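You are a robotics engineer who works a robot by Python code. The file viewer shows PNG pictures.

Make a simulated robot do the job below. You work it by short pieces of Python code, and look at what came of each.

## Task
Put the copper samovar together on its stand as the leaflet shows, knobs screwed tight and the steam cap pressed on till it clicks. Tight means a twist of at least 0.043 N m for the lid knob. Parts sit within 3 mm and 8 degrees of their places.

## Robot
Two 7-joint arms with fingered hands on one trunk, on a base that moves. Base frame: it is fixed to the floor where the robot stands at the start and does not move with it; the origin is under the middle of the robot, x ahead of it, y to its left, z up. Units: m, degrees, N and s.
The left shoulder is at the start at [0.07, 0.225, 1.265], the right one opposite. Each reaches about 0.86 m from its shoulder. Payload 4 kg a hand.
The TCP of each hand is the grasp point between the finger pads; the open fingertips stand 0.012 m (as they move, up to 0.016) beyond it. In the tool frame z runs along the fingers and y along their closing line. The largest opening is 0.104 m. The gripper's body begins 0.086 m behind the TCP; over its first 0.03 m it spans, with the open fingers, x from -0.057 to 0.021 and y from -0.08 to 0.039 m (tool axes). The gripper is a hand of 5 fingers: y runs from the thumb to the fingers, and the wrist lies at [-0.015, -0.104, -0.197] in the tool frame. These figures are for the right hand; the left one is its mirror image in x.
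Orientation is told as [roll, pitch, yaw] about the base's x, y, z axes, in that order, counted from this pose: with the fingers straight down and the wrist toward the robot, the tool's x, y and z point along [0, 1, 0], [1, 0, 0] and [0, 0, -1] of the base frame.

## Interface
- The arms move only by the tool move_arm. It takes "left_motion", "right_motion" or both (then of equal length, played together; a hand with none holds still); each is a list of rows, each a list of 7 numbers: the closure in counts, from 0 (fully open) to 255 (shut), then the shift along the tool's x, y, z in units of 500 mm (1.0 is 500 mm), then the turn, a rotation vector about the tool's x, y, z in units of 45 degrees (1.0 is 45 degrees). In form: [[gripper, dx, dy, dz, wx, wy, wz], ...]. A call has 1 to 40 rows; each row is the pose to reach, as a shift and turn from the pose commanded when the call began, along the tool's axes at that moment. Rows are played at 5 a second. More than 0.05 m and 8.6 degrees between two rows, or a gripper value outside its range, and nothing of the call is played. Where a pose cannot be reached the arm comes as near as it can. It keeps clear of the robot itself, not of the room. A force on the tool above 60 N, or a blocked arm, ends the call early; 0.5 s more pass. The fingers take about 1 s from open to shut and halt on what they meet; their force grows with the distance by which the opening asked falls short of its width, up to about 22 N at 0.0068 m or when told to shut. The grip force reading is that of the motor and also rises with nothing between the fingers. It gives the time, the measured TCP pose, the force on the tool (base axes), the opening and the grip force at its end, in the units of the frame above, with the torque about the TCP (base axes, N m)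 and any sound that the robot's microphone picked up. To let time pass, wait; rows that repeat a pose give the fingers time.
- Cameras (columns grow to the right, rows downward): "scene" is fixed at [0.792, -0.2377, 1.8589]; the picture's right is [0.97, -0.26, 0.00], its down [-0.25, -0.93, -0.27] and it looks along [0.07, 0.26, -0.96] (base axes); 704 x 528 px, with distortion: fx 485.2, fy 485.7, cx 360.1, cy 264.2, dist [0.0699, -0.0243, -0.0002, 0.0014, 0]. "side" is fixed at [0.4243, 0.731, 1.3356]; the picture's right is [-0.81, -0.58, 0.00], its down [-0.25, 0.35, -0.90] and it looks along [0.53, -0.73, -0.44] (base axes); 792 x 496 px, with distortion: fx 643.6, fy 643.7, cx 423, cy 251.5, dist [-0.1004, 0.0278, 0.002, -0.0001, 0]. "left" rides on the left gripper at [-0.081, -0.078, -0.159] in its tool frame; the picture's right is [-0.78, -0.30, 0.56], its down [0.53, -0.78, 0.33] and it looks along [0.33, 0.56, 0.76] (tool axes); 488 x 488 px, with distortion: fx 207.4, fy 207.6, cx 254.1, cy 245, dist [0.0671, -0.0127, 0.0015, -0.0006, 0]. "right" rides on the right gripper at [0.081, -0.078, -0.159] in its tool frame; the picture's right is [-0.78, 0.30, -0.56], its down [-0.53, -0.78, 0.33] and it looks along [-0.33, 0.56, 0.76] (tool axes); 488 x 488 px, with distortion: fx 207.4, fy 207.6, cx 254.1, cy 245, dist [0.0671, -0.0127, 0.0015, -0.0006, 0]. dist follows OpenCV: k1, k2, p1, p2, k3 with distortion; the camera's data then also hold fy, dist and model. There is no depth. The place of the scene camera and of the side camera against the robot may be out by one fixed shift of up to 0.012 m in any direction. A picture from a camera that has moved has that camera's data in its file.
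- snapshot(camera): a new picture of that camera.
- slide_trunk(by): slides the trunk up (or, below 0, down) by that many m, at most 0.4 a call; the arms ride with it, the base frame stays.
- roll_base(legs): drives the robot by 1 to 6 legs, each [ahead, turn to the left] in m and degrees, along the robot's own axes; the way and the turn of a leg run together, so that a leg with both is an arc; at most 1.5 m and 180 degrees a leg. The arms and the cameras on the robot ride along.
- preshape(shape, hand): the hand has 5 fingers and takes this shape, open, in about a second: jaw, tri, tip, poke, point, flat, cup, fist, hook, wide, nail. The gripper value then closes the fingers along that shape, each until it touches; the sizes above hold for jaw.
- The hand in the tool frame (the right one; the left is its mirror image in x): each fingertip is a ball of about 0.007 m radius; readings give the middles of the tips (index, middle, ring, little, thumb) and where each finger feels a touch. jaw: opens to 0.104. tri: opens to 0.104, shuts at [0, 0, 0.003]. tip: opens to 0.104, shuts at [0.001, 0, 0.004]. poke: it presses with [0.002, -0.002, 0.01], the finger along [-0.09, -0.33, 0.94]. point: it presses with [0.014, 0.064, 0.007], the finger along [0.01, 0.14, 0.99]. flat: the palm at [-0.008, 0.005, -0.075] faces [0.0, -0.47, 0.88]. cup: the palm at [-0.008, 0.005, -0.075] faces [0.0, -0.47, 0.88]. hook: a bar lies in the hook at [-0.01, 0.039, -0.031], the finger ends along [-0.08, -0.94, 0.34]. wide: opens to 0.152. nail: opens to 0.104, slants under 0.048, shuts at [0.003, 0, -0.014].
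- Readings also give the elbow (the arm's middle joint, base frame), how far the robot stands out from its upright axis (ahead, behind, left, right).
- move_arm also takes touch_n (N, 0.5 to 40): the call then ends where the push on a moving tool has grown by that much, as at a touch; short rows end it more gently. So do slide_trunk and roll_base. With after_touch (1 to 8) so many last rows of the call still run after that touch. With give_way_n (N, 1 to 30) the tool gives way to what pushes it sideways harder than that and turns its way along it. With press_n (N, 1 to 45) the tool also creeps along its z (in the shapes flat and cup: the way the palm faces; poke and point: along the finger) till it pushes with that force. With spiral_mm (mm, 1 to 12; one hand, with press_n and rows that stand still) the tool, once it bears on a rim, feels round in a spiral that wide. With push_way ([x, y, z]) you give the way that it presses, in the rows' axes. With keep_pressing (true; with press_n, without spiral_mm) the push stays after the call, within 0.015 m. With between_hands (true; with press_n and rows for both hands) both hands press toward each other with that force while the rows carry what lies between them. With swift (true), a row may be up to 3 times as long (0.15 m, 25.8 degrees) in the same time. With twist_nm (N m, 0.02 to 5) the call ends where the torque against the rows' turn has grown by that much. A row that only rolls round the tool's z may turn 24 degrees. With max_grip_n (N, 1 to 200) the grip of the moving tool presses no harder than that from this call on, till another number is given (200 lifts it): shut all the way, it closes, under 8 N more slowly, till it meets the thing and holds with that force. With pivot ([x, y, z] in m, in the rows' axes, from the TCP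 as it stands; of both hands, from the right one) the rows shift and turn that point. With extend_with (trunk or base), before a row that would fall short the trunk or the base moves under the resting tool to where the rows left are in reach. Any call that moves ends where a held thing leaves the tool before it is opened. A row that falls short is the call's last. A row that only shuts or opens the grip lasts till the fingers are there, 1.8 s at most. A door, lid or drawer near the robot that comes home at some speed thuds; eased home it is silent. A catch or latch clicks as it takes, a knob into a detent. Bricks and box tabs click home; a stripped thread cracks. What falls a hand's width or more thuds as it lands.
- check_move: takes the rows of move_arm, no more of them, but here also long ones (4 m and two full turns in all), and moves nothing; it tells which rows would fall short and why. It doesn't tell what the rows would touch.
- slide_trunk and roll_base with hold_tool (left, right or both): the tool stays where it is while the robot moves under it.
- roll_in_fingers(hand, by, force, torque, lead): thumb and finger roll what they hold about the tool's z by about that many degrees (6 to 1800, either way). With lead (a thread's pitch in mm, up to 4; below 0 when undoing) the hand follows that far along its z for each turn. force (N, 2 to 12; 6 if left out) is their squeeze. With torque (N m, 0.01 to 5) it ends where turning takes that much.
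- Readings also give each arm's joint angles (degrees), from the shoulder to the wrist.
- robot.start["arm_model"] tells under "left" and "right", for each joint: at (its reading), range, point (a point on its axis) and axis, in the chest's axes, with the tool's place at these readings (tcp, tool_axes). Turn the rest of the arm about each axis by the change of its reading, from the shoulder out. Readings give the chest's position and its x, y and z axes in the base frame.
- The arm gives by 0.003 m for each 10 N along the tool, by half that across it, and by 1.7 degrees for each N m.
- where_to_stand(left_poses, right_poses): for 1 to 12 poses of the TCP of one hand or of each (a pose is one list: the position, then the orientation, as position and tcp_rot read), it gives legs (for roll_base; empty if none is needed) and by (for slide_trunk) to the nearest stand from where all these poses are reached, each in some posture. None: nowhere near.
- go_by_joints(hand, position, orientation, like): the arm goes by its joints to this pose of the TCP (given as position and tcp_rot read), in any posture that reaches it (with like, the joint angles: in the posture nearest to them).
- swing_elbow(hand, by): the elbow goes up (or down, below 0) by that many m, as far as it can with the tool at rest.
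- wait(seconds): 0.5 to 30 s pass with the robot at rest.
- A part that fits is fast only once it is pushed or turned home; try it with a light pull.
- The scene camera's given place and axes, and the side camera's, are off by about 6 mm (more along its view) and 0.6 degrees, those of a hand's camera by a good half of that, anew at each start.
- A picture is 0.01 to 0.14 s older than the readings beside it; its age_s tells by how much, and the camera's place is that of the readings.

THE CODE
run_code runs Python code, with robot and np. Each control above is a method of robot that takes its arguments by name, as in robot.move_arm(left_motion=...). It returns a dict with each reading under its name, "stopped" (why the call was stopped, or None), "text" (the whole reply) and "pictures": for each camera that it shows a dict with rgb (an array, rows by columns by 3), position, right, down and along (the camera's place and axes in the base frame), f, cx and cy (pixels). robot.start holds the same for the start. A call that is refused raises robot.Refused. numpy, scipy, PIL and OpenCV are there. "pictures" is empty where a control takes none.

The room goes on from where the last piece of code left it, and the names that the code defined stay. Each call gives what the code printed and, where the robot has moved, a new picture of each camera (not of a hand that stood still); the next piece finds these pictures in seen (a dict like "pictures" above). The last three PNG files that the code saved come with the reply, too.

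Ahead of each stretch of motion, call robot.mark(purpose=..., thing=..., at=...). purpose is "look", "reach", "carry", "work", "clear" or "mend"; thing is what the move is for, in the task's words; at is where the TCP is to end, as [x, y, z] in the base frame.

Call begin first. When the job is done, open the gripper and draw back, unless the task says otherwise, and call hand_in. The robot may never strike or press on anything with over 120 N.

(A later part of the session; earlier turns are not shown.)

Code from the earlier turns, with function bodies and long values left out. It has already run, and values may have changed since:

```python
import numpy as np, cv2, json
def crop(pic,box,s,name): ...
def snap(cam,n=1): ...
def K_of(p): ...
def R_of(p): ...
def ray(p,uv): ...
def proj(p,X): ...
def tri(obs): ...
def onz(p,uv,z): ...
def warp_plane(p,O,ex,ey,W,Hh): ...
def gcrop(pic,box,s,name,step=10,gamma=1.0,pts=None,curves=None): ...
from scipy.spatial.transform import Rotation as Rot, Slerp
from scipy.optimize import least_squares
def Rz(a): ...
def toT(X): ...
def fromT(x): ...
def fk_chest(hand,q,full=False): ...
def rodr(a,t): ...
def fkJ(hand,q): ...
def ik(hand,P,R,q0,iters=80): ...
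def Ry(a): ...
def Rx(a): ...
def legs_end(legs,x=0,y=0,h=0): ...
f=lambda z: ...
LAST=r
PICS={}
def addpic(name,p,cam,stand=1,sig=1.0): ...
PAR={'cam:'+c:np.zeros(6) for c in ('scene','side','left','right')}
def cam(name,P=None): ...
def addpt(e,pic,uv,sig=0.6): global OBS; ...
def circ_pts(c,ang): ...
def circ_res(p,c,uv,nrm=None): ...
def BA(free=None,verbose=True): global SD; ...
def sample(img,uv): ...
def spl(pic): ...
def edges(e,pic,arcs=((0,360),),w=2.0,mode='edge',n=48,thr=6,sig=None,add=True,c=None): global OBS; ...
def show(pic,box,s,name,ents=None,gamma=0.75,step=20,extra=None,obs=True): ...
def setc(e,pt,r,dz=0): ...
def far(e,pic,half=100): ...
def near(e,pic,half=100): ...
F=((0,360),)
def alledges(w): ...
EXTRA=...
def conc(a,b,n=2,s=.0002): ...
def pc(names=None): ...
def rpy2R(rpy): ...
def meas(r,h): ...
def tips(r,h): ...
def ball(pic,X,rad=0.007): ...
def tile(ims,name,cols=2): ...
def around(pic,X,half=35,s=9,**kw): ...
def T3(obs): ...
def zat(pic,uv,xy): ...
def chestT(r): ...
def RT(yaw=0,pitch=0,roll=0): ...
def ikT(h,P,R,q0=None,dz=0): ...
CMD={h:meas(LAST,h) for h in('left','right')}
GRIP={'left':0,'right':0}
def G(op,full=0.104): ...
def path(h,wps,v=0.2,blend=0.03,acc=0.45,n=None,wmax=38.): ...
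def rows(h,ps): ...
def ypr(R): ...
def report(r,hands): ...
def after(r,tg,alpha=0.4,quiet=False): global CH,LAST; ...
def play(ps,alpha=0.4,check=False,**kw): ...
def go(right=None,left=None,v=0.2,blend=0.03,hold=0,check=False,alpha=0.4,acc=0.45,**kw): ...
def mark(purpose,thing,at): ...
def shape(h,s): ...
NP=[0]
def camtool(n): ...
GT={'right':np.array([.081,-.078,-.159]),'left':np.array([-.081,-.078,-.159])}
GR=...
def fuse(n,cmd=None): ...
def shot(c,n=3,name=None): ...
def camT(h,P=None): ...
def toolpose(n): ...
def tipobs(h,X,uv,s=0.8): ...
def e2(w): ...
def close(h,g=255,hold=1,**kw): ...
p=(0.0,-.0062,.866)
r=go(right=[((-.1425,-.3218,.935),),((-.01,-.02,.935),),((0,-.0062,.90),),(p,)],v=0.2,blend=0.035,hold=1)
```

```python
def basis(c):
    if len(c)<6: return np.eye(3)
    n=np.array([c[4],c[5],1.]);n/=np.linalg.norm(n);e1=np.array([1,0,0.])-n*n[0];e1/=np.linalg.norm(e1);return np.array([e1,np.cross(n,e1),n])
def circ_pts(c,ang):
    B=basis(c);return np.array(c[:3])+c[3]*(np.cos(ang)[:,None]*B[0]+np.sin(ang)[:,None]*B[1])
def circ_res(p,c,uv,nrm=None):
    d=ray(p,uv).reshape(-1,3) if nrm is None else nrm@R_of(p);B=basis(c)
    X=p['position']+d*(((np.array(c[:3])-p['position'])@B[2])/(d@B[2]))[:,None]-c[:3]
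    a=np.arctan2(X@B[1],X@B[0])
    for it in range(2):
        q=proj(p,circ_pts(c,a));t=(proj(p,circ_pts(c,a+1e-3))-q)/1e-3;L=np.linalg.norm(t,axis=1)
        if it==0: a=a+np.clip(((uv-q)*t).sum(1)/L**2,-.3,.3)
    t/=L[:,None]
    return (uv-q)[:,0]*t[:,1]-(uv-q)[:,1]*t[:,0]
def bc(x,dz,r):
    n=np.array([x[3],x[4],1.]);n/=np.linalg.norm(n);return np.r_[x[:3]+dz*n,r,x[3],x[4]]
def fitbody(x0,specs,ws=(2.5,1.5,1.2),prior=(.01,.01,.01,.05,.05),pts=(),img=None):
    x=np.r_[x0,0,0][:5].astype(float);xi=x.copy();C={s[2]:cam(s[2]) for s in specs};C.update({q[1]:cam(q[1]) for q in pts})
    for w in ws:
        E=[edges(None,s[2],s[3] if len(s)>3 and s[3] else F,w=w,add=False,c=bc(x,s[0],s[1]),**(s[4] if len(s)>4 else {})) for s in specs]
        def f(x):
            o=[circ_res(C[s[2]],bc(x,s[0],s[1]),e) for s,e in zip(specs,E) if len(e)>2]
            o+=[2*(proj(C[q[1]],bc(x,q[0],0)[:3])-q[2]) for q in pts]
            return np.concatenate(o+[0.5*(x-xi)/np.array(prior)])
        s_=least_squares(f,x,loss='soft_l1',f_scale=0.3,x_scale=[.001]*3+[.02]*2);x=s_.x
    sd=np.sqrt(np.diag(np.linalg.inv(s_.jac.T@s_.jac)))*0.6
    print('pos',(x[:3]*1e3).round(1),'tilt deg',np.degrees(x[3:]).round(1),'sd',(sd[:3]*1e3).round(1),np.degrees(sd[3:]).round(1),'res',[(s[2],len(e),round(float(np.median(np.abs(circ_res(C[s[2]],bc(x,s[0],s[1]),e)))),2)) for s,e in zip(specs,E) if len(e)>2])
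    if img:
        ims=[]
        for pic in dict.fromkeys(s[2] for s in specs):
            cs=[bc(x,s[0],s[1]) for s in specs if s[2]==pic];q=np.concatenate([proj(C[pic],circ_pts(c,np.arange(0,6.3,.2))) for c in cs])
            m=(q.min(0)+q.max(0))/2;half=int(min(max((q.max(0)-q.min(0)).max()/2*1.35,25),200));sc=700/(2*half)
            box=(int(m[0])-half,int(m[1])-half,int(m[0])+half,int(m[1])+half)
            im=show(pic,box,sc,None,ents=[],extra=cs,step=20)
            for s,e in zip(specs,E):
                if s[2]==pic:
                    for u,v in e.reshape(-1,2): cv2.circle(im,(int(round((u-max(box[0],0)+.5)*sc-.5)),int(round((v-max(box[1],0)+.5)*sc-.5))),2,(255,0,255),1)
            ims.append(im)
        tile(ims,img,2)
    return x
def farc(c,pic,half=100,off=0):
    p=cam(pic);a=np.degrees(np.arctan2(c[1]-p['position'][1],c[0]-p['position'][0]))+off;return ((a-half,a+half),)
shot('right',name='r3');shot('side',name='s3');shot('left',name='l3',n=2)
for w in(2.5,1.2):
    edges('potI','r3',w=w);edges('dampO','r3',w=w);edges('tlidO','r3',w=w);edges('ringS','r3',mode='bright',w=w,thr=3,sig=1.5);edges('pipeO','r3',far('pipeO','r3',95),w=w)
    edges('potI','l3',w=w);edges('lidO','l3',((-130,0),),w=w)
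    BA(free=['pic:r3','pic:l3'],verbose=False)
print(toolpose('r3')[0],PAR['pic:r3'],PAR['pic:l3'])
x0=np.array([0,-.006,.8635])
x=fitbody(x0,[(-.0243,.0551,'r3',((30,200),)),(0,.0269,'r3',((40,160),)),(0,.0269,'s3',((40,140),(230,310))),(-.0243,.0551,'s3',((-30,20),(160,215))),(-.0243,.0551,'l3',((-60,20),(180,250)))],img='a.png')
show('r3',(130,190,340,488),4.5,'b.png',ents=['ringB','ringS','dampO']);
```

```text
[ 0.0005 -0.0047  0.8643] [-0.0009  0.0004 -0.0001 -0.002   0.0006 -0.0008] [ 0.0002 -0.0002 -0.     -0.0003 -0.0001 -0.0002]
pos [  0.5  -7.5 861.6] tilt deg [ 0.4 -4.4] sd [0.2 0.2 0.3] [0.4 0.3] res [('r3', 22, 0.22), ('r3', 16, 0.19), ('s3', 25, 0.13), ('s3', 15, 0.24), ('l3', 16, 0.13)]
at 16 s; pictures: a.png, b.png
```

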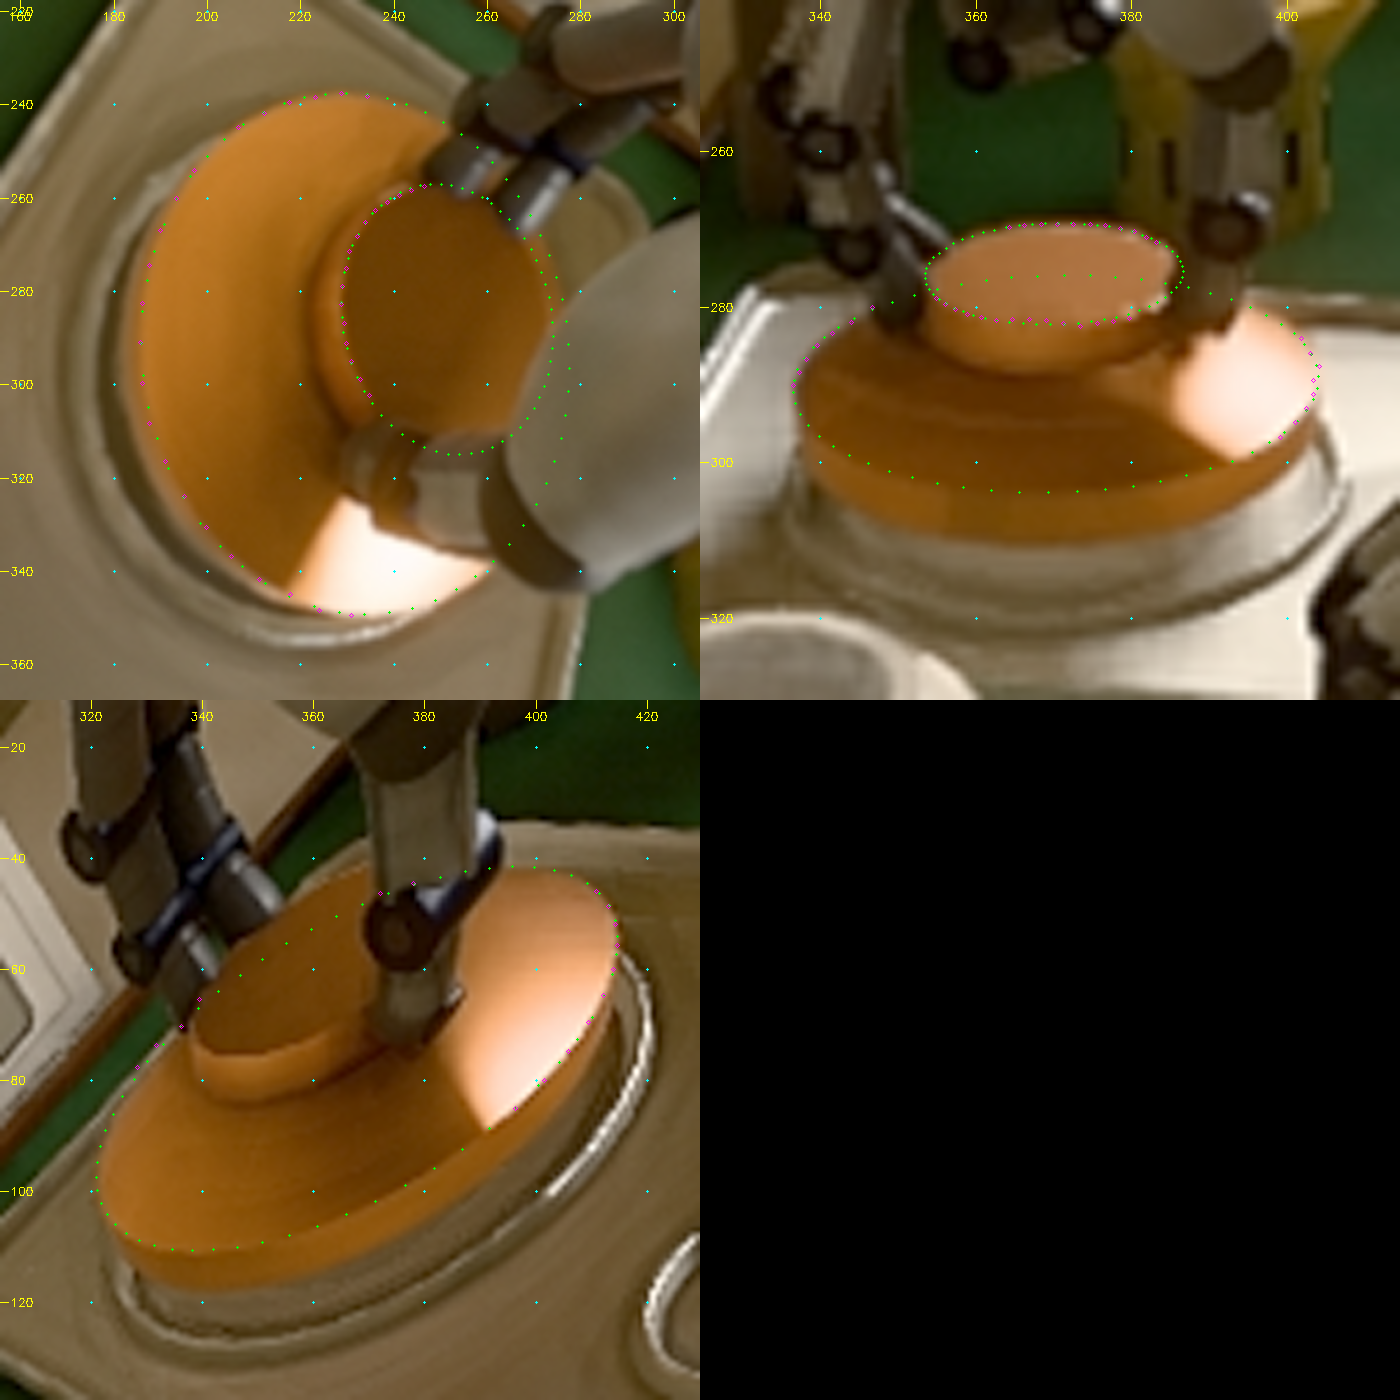

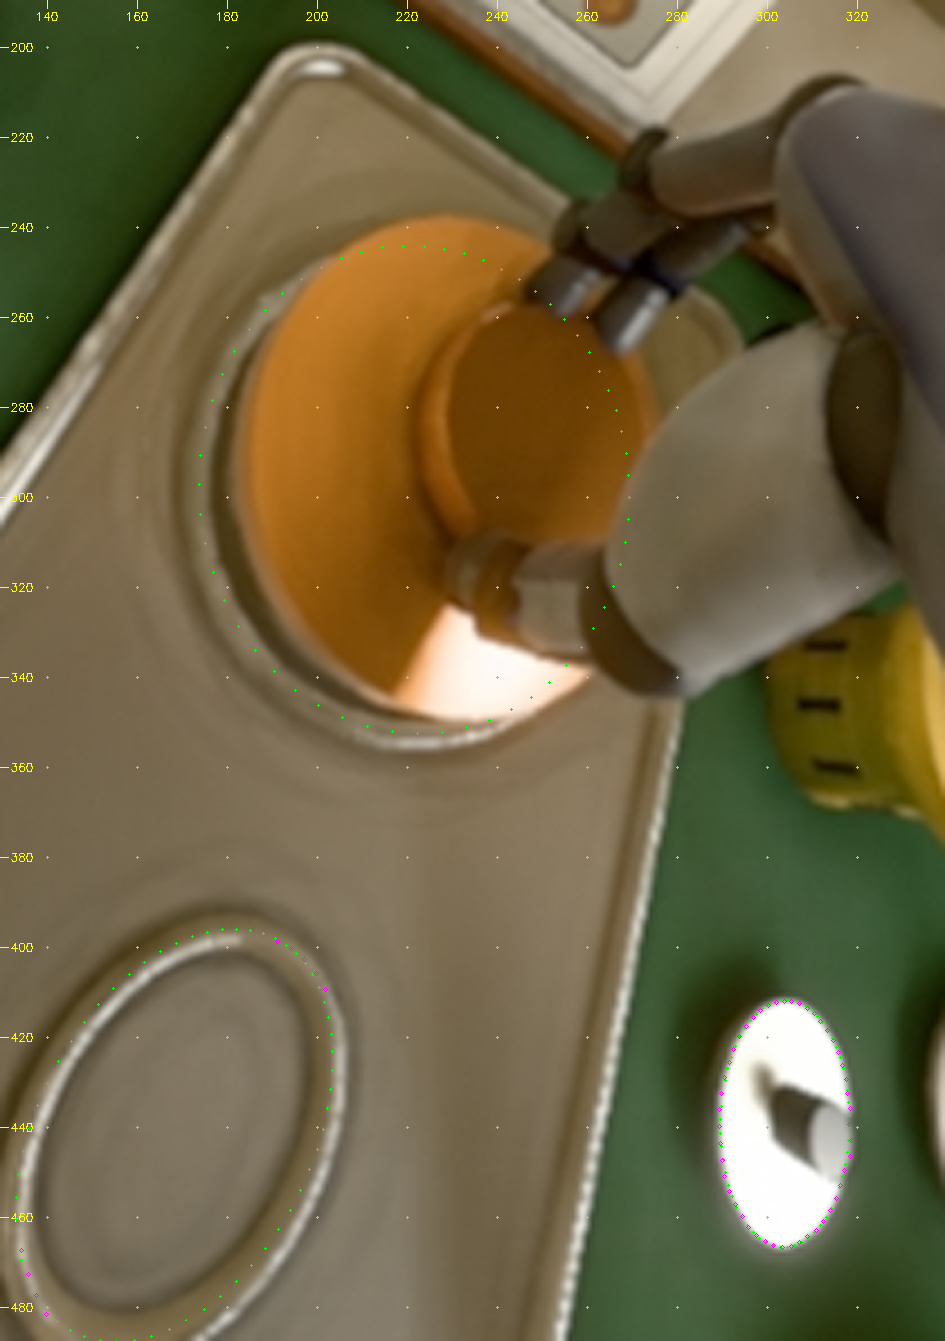

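```python
def level(x):
    n=np.array([x[3],x[4],1.]);n/=np.linalg.norm(n);ax=np.cross(n,[0,0,1.]);s=np.linalg.norm(ax)
    return Rot.from_rotvec(ax/(s+1e-12)*np.arcsin(s)).as_matrix()
def aim(h,x,tgt,dyaw=0):
    P,R=CMD[h];D=Rz(dyaw)@level(x);return np.array(tgt,float)+D@(P-x[:3]),D@R
def lower(h,first,dz,step=0.003,pre=2,**kw):
    P,R=CMD[h];g=GRIP[h];P1,R1=first;rv=Rot.from_matrix(R1@R.T).as_rotvec()
    ps=[(P+(P1-P)*k/pre,Rot.from_rotvec(rv*k/pre).as_matrix()@R,g) for k in range(1,pre+1)]
    n=int(np.ceil(dz/step));ps+=[(P1-[0,0,dz*k/n],R1,g) for k in range(1,n+1)]
    return play({h:ps},**kw)
CMD['right']=toolpose('r3')
AX=np.array([-0.0003,-0.0072])
first=aim('right',x,[AX[0],AX[1],.8575]);print(first[0],ypr(first[1]))
r=lower('right',first,0.014,touch_n=5)
```

```text
[-0.0003 -0.0042  0.86  ] [-0.3453 -0.255  -4.4163]
right miss mm [ 2.4 -0.1  2.4] deg [ 0.01 -0.35  0.15]
t 17.5 stopped: None
   right_touch: [[0.0078, 0.024, 0.0038], [-0.0078, 0.0245, 0.0047], -, -, [-0.0013, -0.0293, 0.0036]]
   right joints allow a turn about the tool's z of: [60.0, -140.0]
right P [  2.1  -4.3 848.4] ypr [-0.2 -0.6 -4.4] F [-0.   0.2  0.1] M [ 0.    0.01 -0.03] open 0.0433 grip 21.8 tri q [30.3, 11.0, -47.8, 91.2, -0.8, -81.2, 46.9]
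at 18 s; pictures: scene, right, side
```

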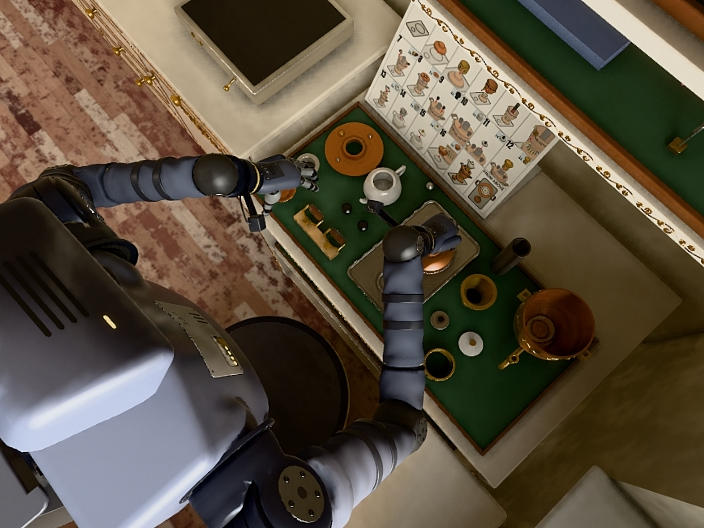

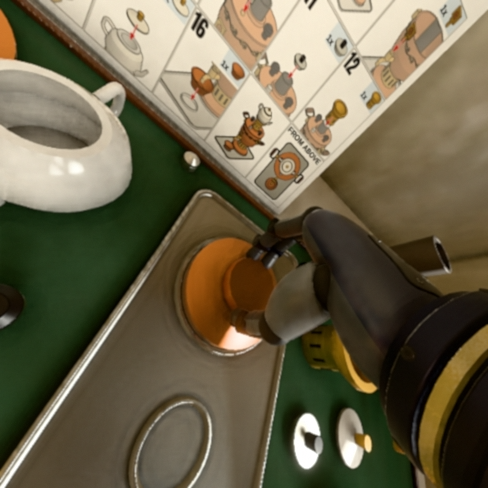

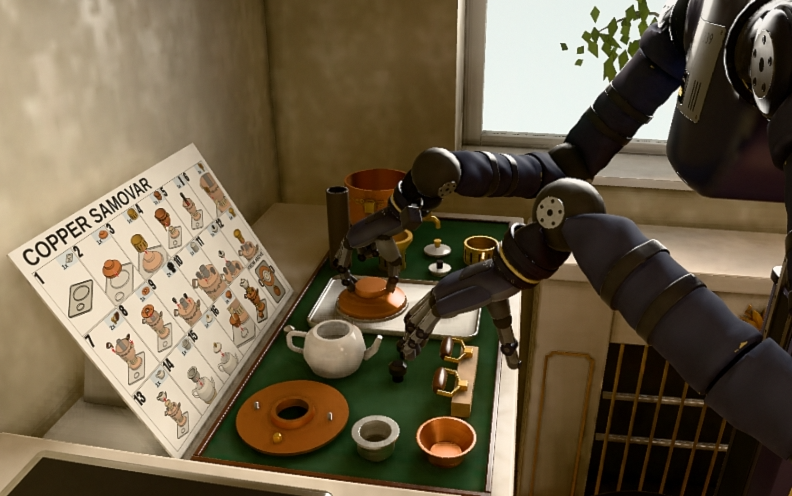

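```python
def resect(n,ents,ws=(2.5,1.2)):
    for w in ws:
        for e in ents:
            if isinstance(e,str): edges(e,n,w=w)
            elif e[1]=='far': edges(e[0],n,far(e[0],n,e[2] if len(e)>2 else 95),w=w)
            else: edges(e[0],n,e[1],w=w)
        BA(free=['pic:'+n],verbose=False)
    P,R=toolpose(n);print(n,'tool',(P*1e3).round(1),ypr(R).round(2),'corr',(PAR['pic:'+n][:3]*1e3).round(1));return P,R
shot('right',name='r4');shot('side',name='s4');shot('left',name='l4',n=2)
resect('r4',[('potI',((-150,40),)),'dampO','tlidO',('pipeO','far')]);resect('l4',['potI',('lidO',((-130,0),))])
x=fitbody([0,-.007,.846],[(-.0243,.0551,'r4',((30,200),)),(0,.0269,'r4',((40,160),)),(0,.0269,'s4',((40,140),(230,310))),(-.0243,.0551,'s4',((-30,20),(160,215))),(-.0243,.0551,'l4',((-60,20),(180,250)))],img='a.png')
```

```text
r4 tool [ -0.5  -4.3 848.6] [-0.24 -0.47 -4.4 ] corr [-1.9 -1.2  0. ]
l4 tool [-181.4  249.2  910.5] [-9.87 -0.17 -0.11] corr [-0.2 -0.1 -0.4]
pos [ -0.7  -7.3 846.6] tilt deg [ 0.1 -0.8] sd [0.2 0.2 0.3] [0.4 0.4] res [('r4', 21, 0.18), ('r4', 16, 0.27), ('s4', 24, 0.19), ('s4', 14, 0.11), ('l4', 15, 0.21)]
at 18 s; pictures: a.png
```

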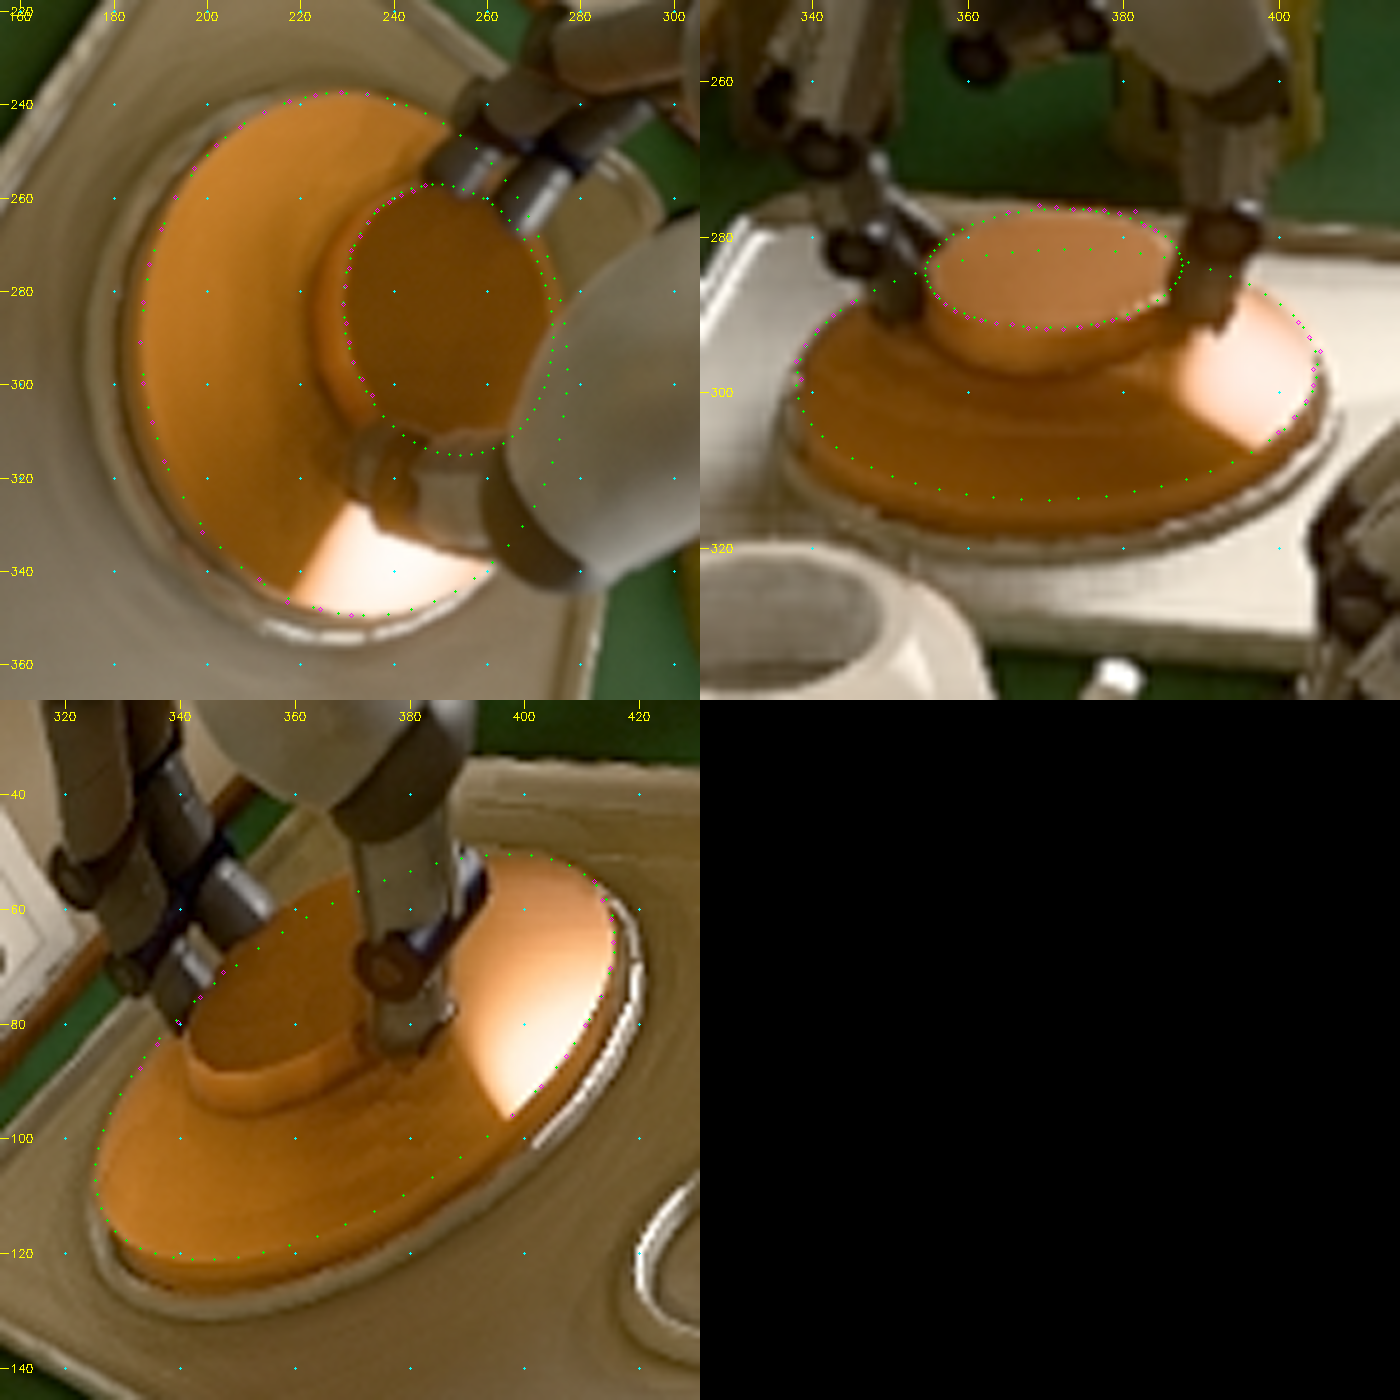

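```python
def release(h,g,wps,v=0.2,blend=0.03,check=False,other=None,alpha=0.4,**kw):
    P,R=CMD[h];g0=GRIP[h];GRIP[h]=g
    ps={h:[(P,R,g)]+path(h,wps,v,blend)}
    if other:
        o='left' if h=='right' else 'right';ps[o]=path(o,other,v,blend,n=len(ps[h]))
    if check: GRIP[h]=g0
    return play(ps,alpha,check,**kw)
CMD['right']=(toolpose('r4')[0]-[0,0,.001],toolpose('r4')[1])
nk=PAR['c:neckO'][:3]
p=np.array([nk[0],nk[1]+.0007,.8355])
mark('reach','brass neck',p)
r=release('right',G(.07),[((-.002,-.005,.905),),((p[0],p[1],.905),RT(0),G(.082)),(p,)],blend=0.03)
```

```text
right miss mm [ 1.6 -1.1 -2. ] deg [-0.2 -0.2 -0.1]
t 22.2 stopped: None
   right joints allow a turn about the tool's z of: [100.0, -240.0]
right P [-162.1 -209.1  833.5] ypr [-0.1 -0.2 -0.2] F [-0.2 -0.2 -0.3] M [-0.01 -0.02 -0.03] open 0.0818 grip 0.1 tri q [-8.4, 49.0, -25.7, 126.3, 10.2, -64.9, 49.2]
at 22 s; pictures: scene, right, side
```

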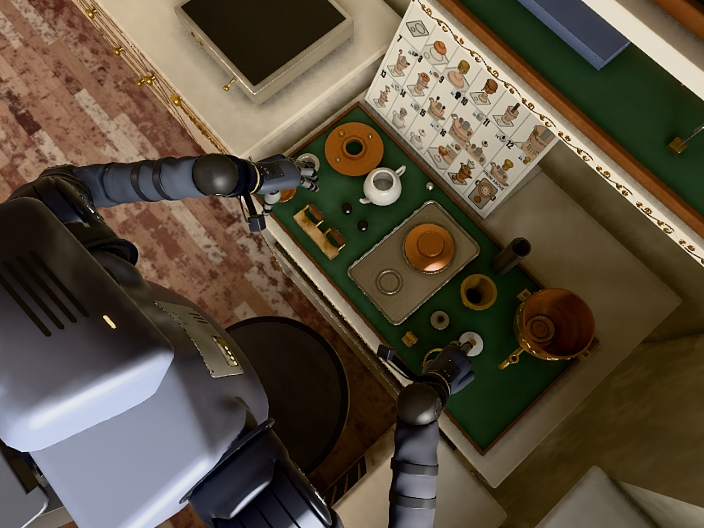

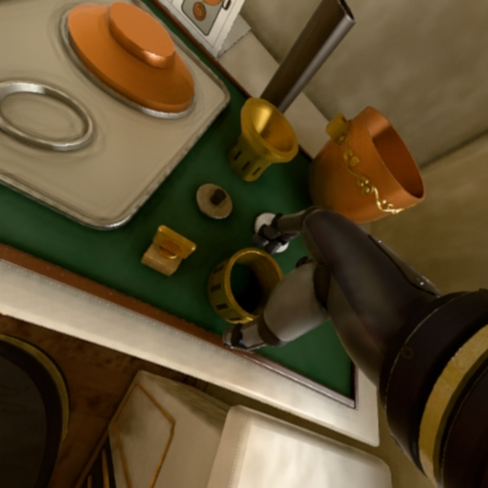

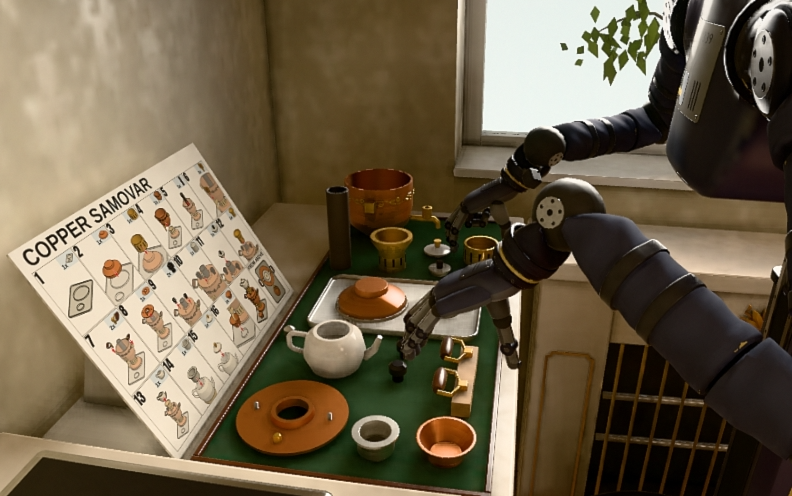

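```python
shot('right',name='r5');shot('side',name='s5');shot('scene',name='c5');shot('left',name='l5',n=2)
resect('r5',['crownO','dampO',('neckO',((30,160),)),('pipeO','far'),('bodyO','far')]);resect('l5',['potI',('lidO',((-130,0),))])
PAR['c:foot2T']=np.array([-.0005,-.0072,.8466,.0269]);PAR['c:foot2O']=np.array([-.0005,-.0072,.8223,.0551]);conc('c:foot2T','c:foot2O')
for w in(2,1.2):
    for p in('r5','s5','l5'): edges('foot2T',p,w=w);edges('foot2O',p,far('foot2O',p,100),w=w)
    edges('foot2O','c5',w=w)
    BA(verbose=(w<2))
pc(['foot2T','foot2O','ringB','ringS','neckO','bodyO','pipeO','tap','lug'])
print(toolpose('r5')[0])
show('r5',(40,0,320,340),4.5,'a.png',ents=['foot2T','foot2O','neckO','crownO','dampO']);show('r5',(130,210,215,290),12,'b.png',ents=[],step=10);
```

```text
r5 tool [-162.1 -209.2  834. ] [-0.13 -0.07 -0.2 ] corr [-0.2 -0.2  0.4]
l5 tool [-181.2  249.2  910.6] [-9.86 -0.18 -0.11] corr [-0.1 -0.1 -0.4]
cam:scene [ 3.1  0.1 -7. ] [ 0.26 -0.14  0.66] sd [3.3 2.6 1.4] [0.13 0.17 0.09]
cam:side [ -4.9  -8.2 -10.8] [-0.28 -0.33  0.25] sd [1.7 1.6 1.6] [0.08 0.09 0.08]
cam:left [-0.1  0.5  1.4] [-0.17 -0.   -0.18] sd [0.6 0.7 1. ] [0.13 0.11 0.09]
cam:right [-0.7 -0.1 -2.6] [0.21 0.18 0.1 ] sd [0.5 0.5 0.9] [0.08 0.09 0.08]
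  large pt:blkR scene 1.1
  large pt:knob1 l2 1.04
  large pt:blkL l2 1.73
  large c:ringB l2 0.82
  large c:ringS l2 0.78
  large c:potI r0 0.45
  large c:ringS r3 0.42
pt:tap [ -46.6 -294.9  872.7] [1.1 1.  1.3]
pt:lug [  50.8 -216.7  908. ] [1.3 0.9 1.2]
c:neckO [-163.3 -208.8  842.8   32.7] [0.7 0.7 1.  0.1]
c:bodyO [  52.4 -293.6  925.    68.3] [1.  0.8 1.  0.2]
c:pipeO [  91.5 -140.8  955.1   20.1] [0.9 0.7 0.9 0.2]
c:ringB [  0.9  -7.4 810.7  58.4] [0.8 0.5 1.  0.2]
c:ringS [-120.    -8.6  810.8   25.5] [0.7 0.5 1.  0.1]
c:foot2T [  0.1  -7.6 846.2  26.6] [0.8 0.5 0.9 0.1]
c:foot2O [  0.1  -7.6 821.7  55. ] [0.8 0.5 1.  0.2]
[-0.1618 -0.2092  0.8339]
at 22 s; pictures: a.png, b.png
```

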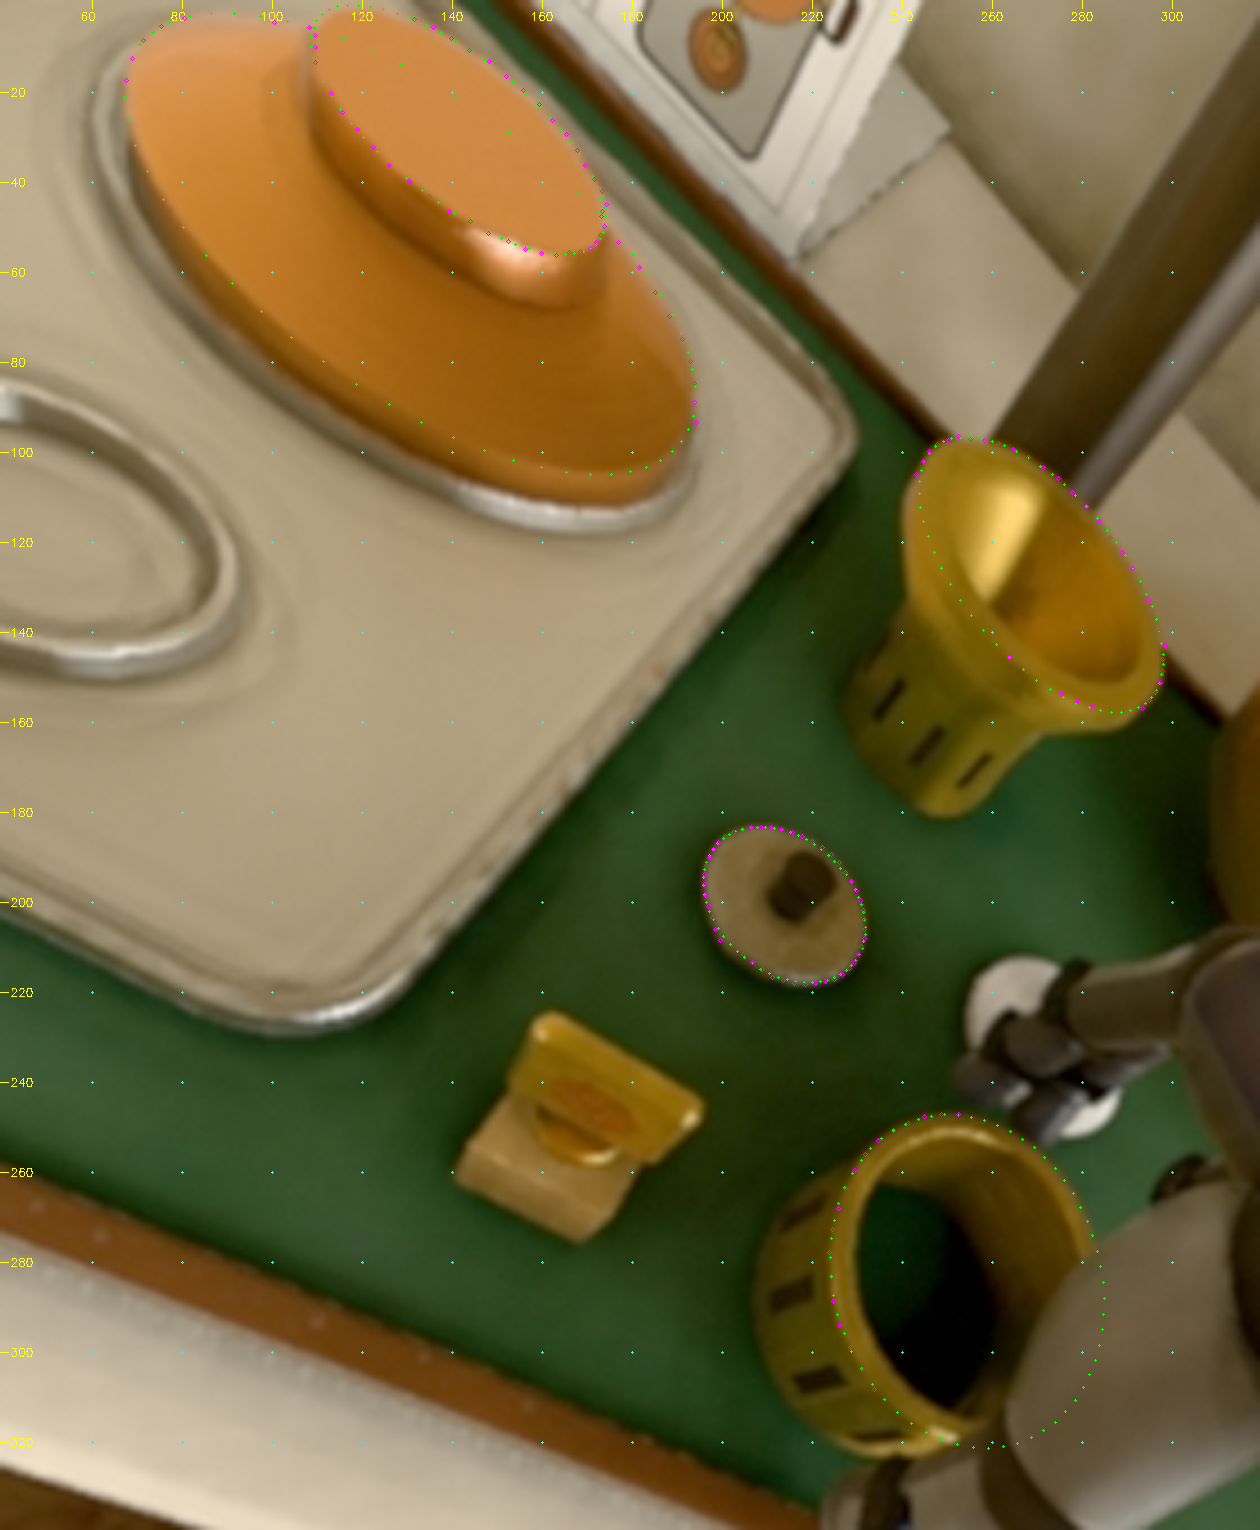

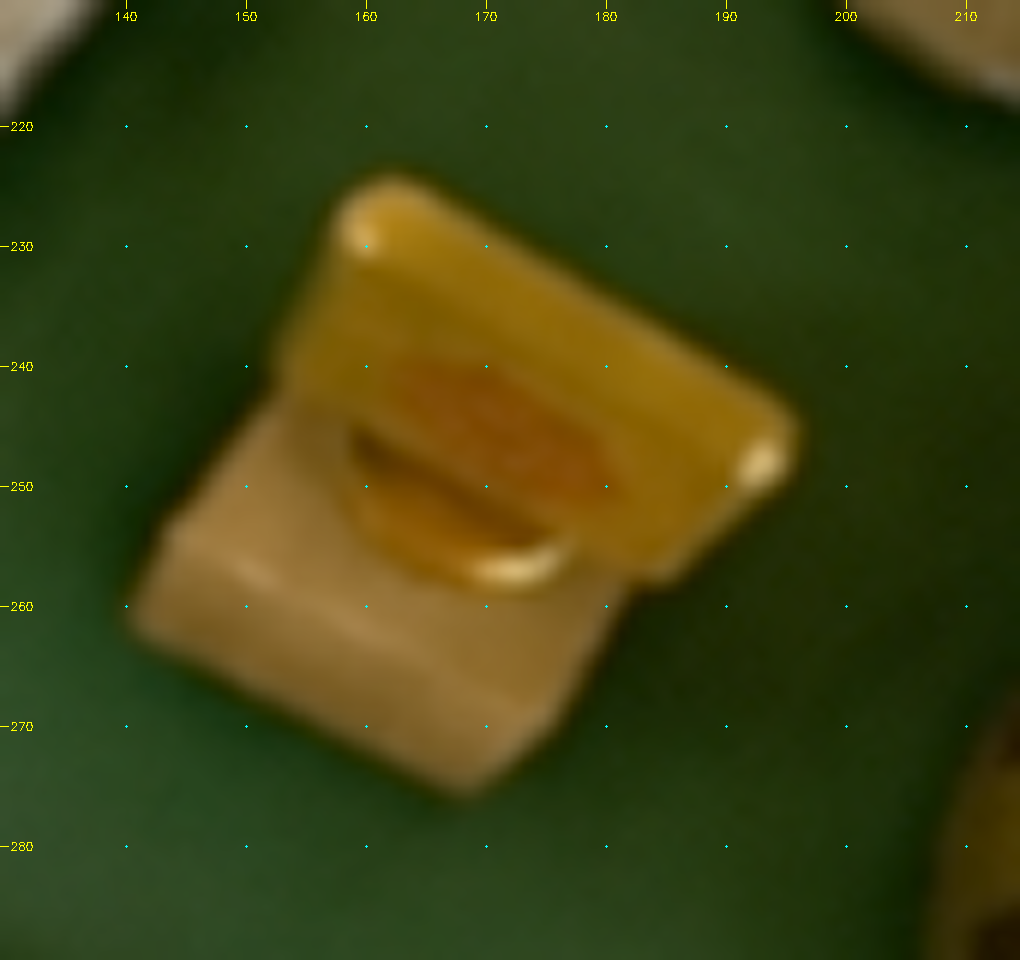

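```python
CMD['right']=toolpose('r5');P5=CMD['right'][0].copy()
r=close('right')
AX=PAR['c:foot2T'][:2].copy()
mark('carry','brass neck',(AX[0],AX[1],.864))
r=go(right=[((P5[0],P5[1],.915),),((AX[0]-.012,AX[1]-.015,.915),),((AX[0],AX[1],.883),)],v=0.2,blend=0.03,hold=1)
shot('right',name='r6');shot('side',name='s6');shot('left',name='l6',n=2)
resect('r6',[('potI',((-150,40),)),'dampO','tlidO',('pipeO','far')]);resect('l6',['potI',('lidO',((-130,0),))])
x0=toolpose('r6')[0]+[0,0,.0089]
x=fitbody(x0,[(0,.0327,'r6',((30,170),)),(0,.028,'r6',((30,170),)),(0,.0327,'s6',((30,150),(210,330))),(0,.028,'s6',((30,150),(210,330))),(-.0365,.0327,'s6',((20,170),)),(-.0365,.0327,'r6',((70,180),)),(-.0365,.0327,'l6',((60,200),))],img='a.png')
```

```text
right miss mm [-0.1  0.3 -0.1] deg [-0.09 -0.1   0.  ]
t 23.7 stopped: None
   left_mean force: [-0.11, -0.05, 0.07]
   right_mean force: [0.05, 0.08, 0.16]
   right_touch: [[0.0085, 0.028, 0.0042], [-0.0067, 0.0282, 0.0042], -, -, [-0.0002, -0.0361, 0.0033]]
   right joints allow a turn about the tool's z of: [100.0, -240.0]
right P [-162.  -208.9  833.8] ypr [-0.1 -0.2 -0.2] F [ 0.6  1.2 -1.1] M [-0.01 -0.    0.02] open 0.0603 grip 22.0 tri q [-8.4, 48.9, -25.7, 126.3, 10.2, -65.0, 49.2]
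[[0.0091, 0.0334, 0.0041], [-0.0083, 0.0344, 0.0037], [-0.0251, -0.0075, -0.0564], [-0.0356, -0.0074, -0.0616], [-0.0004, -0.0413, 0.0036]]
right miss mm [-2.7  0.5  1.6] deg [-0.09 -0.1   0.  ]
t 26.5 stopped: None
   right_touch: [[0.0096, 0.0282, 0.0035], [-0.008, 0.0281, 0.0033], -, -, [0.0004, -0.035, 0.0027]]
   right joints allow a turn about the tool's z of: [70.0, -160.0]
right P [ -2.6  -7.1 884.6] ypr [-0.1 -0.2 -0.2] F [ 0.7  0.9 -0.9] M [0.01 0.04 0.02] open 0.0532 grip 21.9 tri q [31.2, 12.7, -44.8, 96.8, 4.3, -84.1, 46.0]
r6 tool [ -1.2  -6.3 883.8] [-0.06 -0.12 -0.18] corr [ 0.1  0.8 -0.8]
l6 tool [-180.9  249.3  910.5] [-9.85 -0.13 -0.12] corr [-0.  -0.  -0.1]
pos [ -3.   -6.4 892.8] tilt deg [-0.2 -0.3] sd [0.2 0.2 0.2] [0.5 0.3] res [('r6', 19, 0.37), ('r6', 17, 0.33), ('s6', 32, 0.13), ('s6', 32, 0.16), ('s6', 20, 0.17), ('r6', 14, 0.12), ('l6', 18, 0.22)]
at 26 s; pictures: scene, right, side, a.png
```

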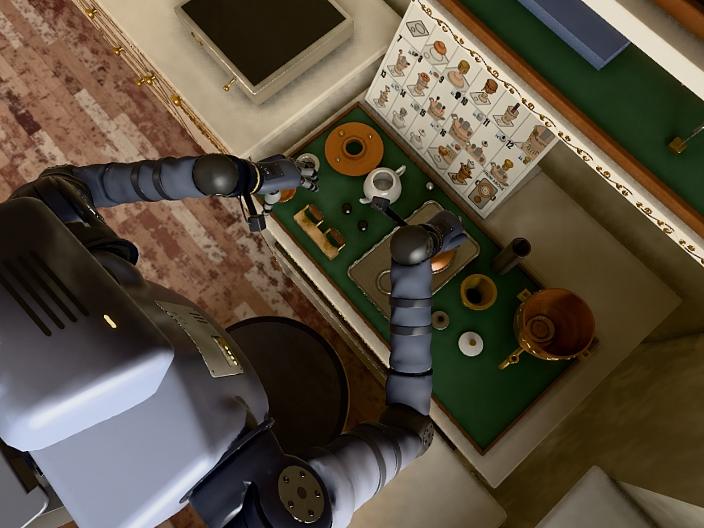

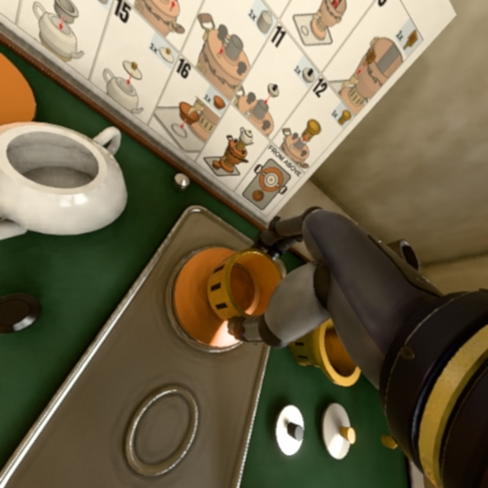

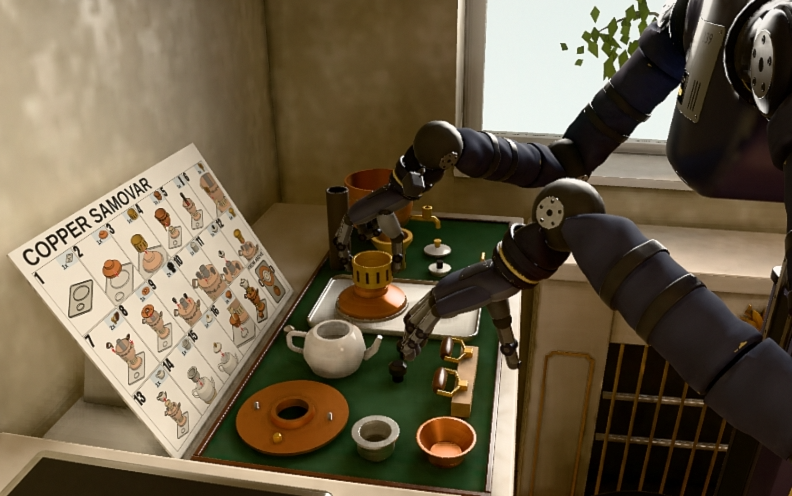

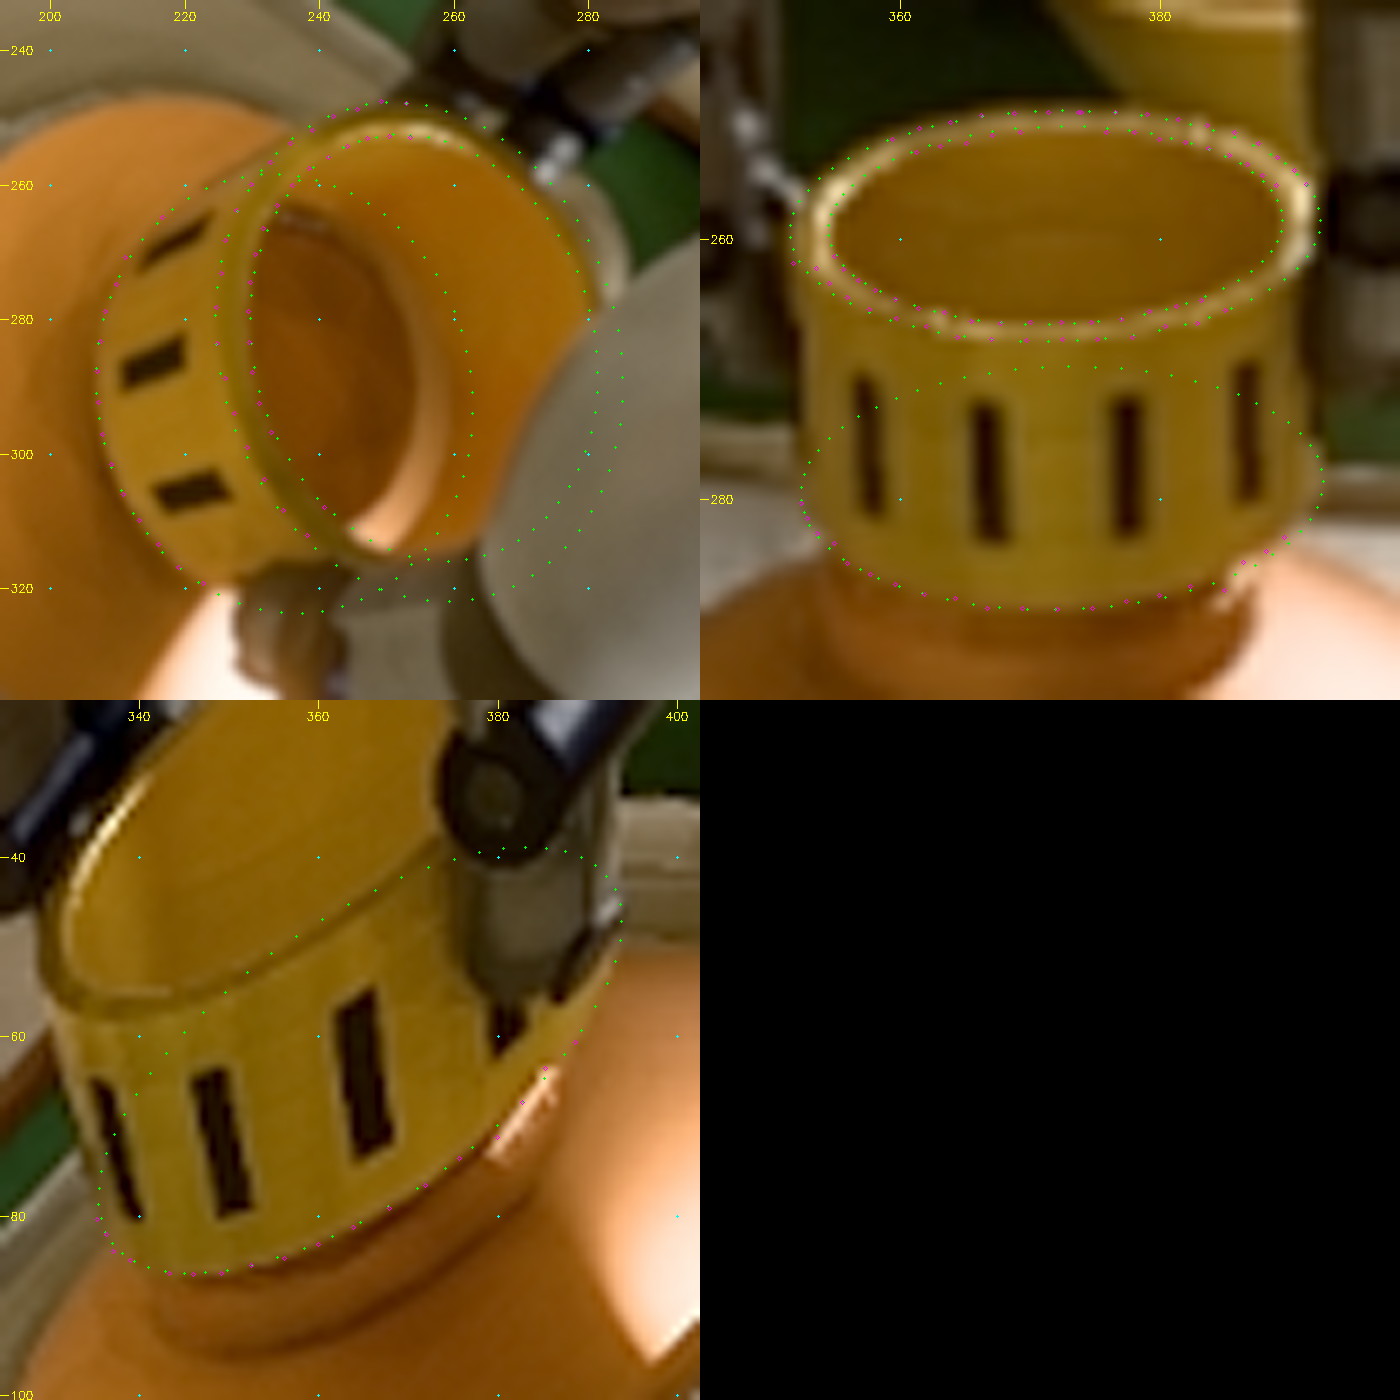

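```python
CMD['right']=toolpose('r6')
first=aim('right',x,[AX[0],AX[1],.888])
r=lower('right',first,0.019,step=0.004,touch_n=4)
```

```text
right miss mm [0.  0.4 4.1] deg [ 0.4  -0.31 -0.04]
t 28.6 stopped: stopped in row 7 (right hand): the force on the tool changed by as much as was asked; the commanded pose now lies on the row's line, as far along as the tool got
   right_touch: [[0.0076, 0.0277, 0.0042], [-0.0093, 0.0282, 0.0036], -, -, [-0.0002, -0.0363, 0.003]]
   right joints allow a turn about the tool's z of: [70.0, -150.0]
   stopped in row 7 (right hand): the force on the tool changed by as much as was asked; the commanded pose now lies on the row's line, as far along as the tool got
right P [  1.9  -7.2 864.1] ypr [-0.1 -0.2 -0.1] F [ 0.6 -0.3  0.7] M [-0.03  0.   -0.02] open 0.0536 grip 22.0 tri q [30.2, 12.5, -45.1, 93.9, 3.4, -80.6, 46.3]
at 29 s; pictures: scene, right, side
```

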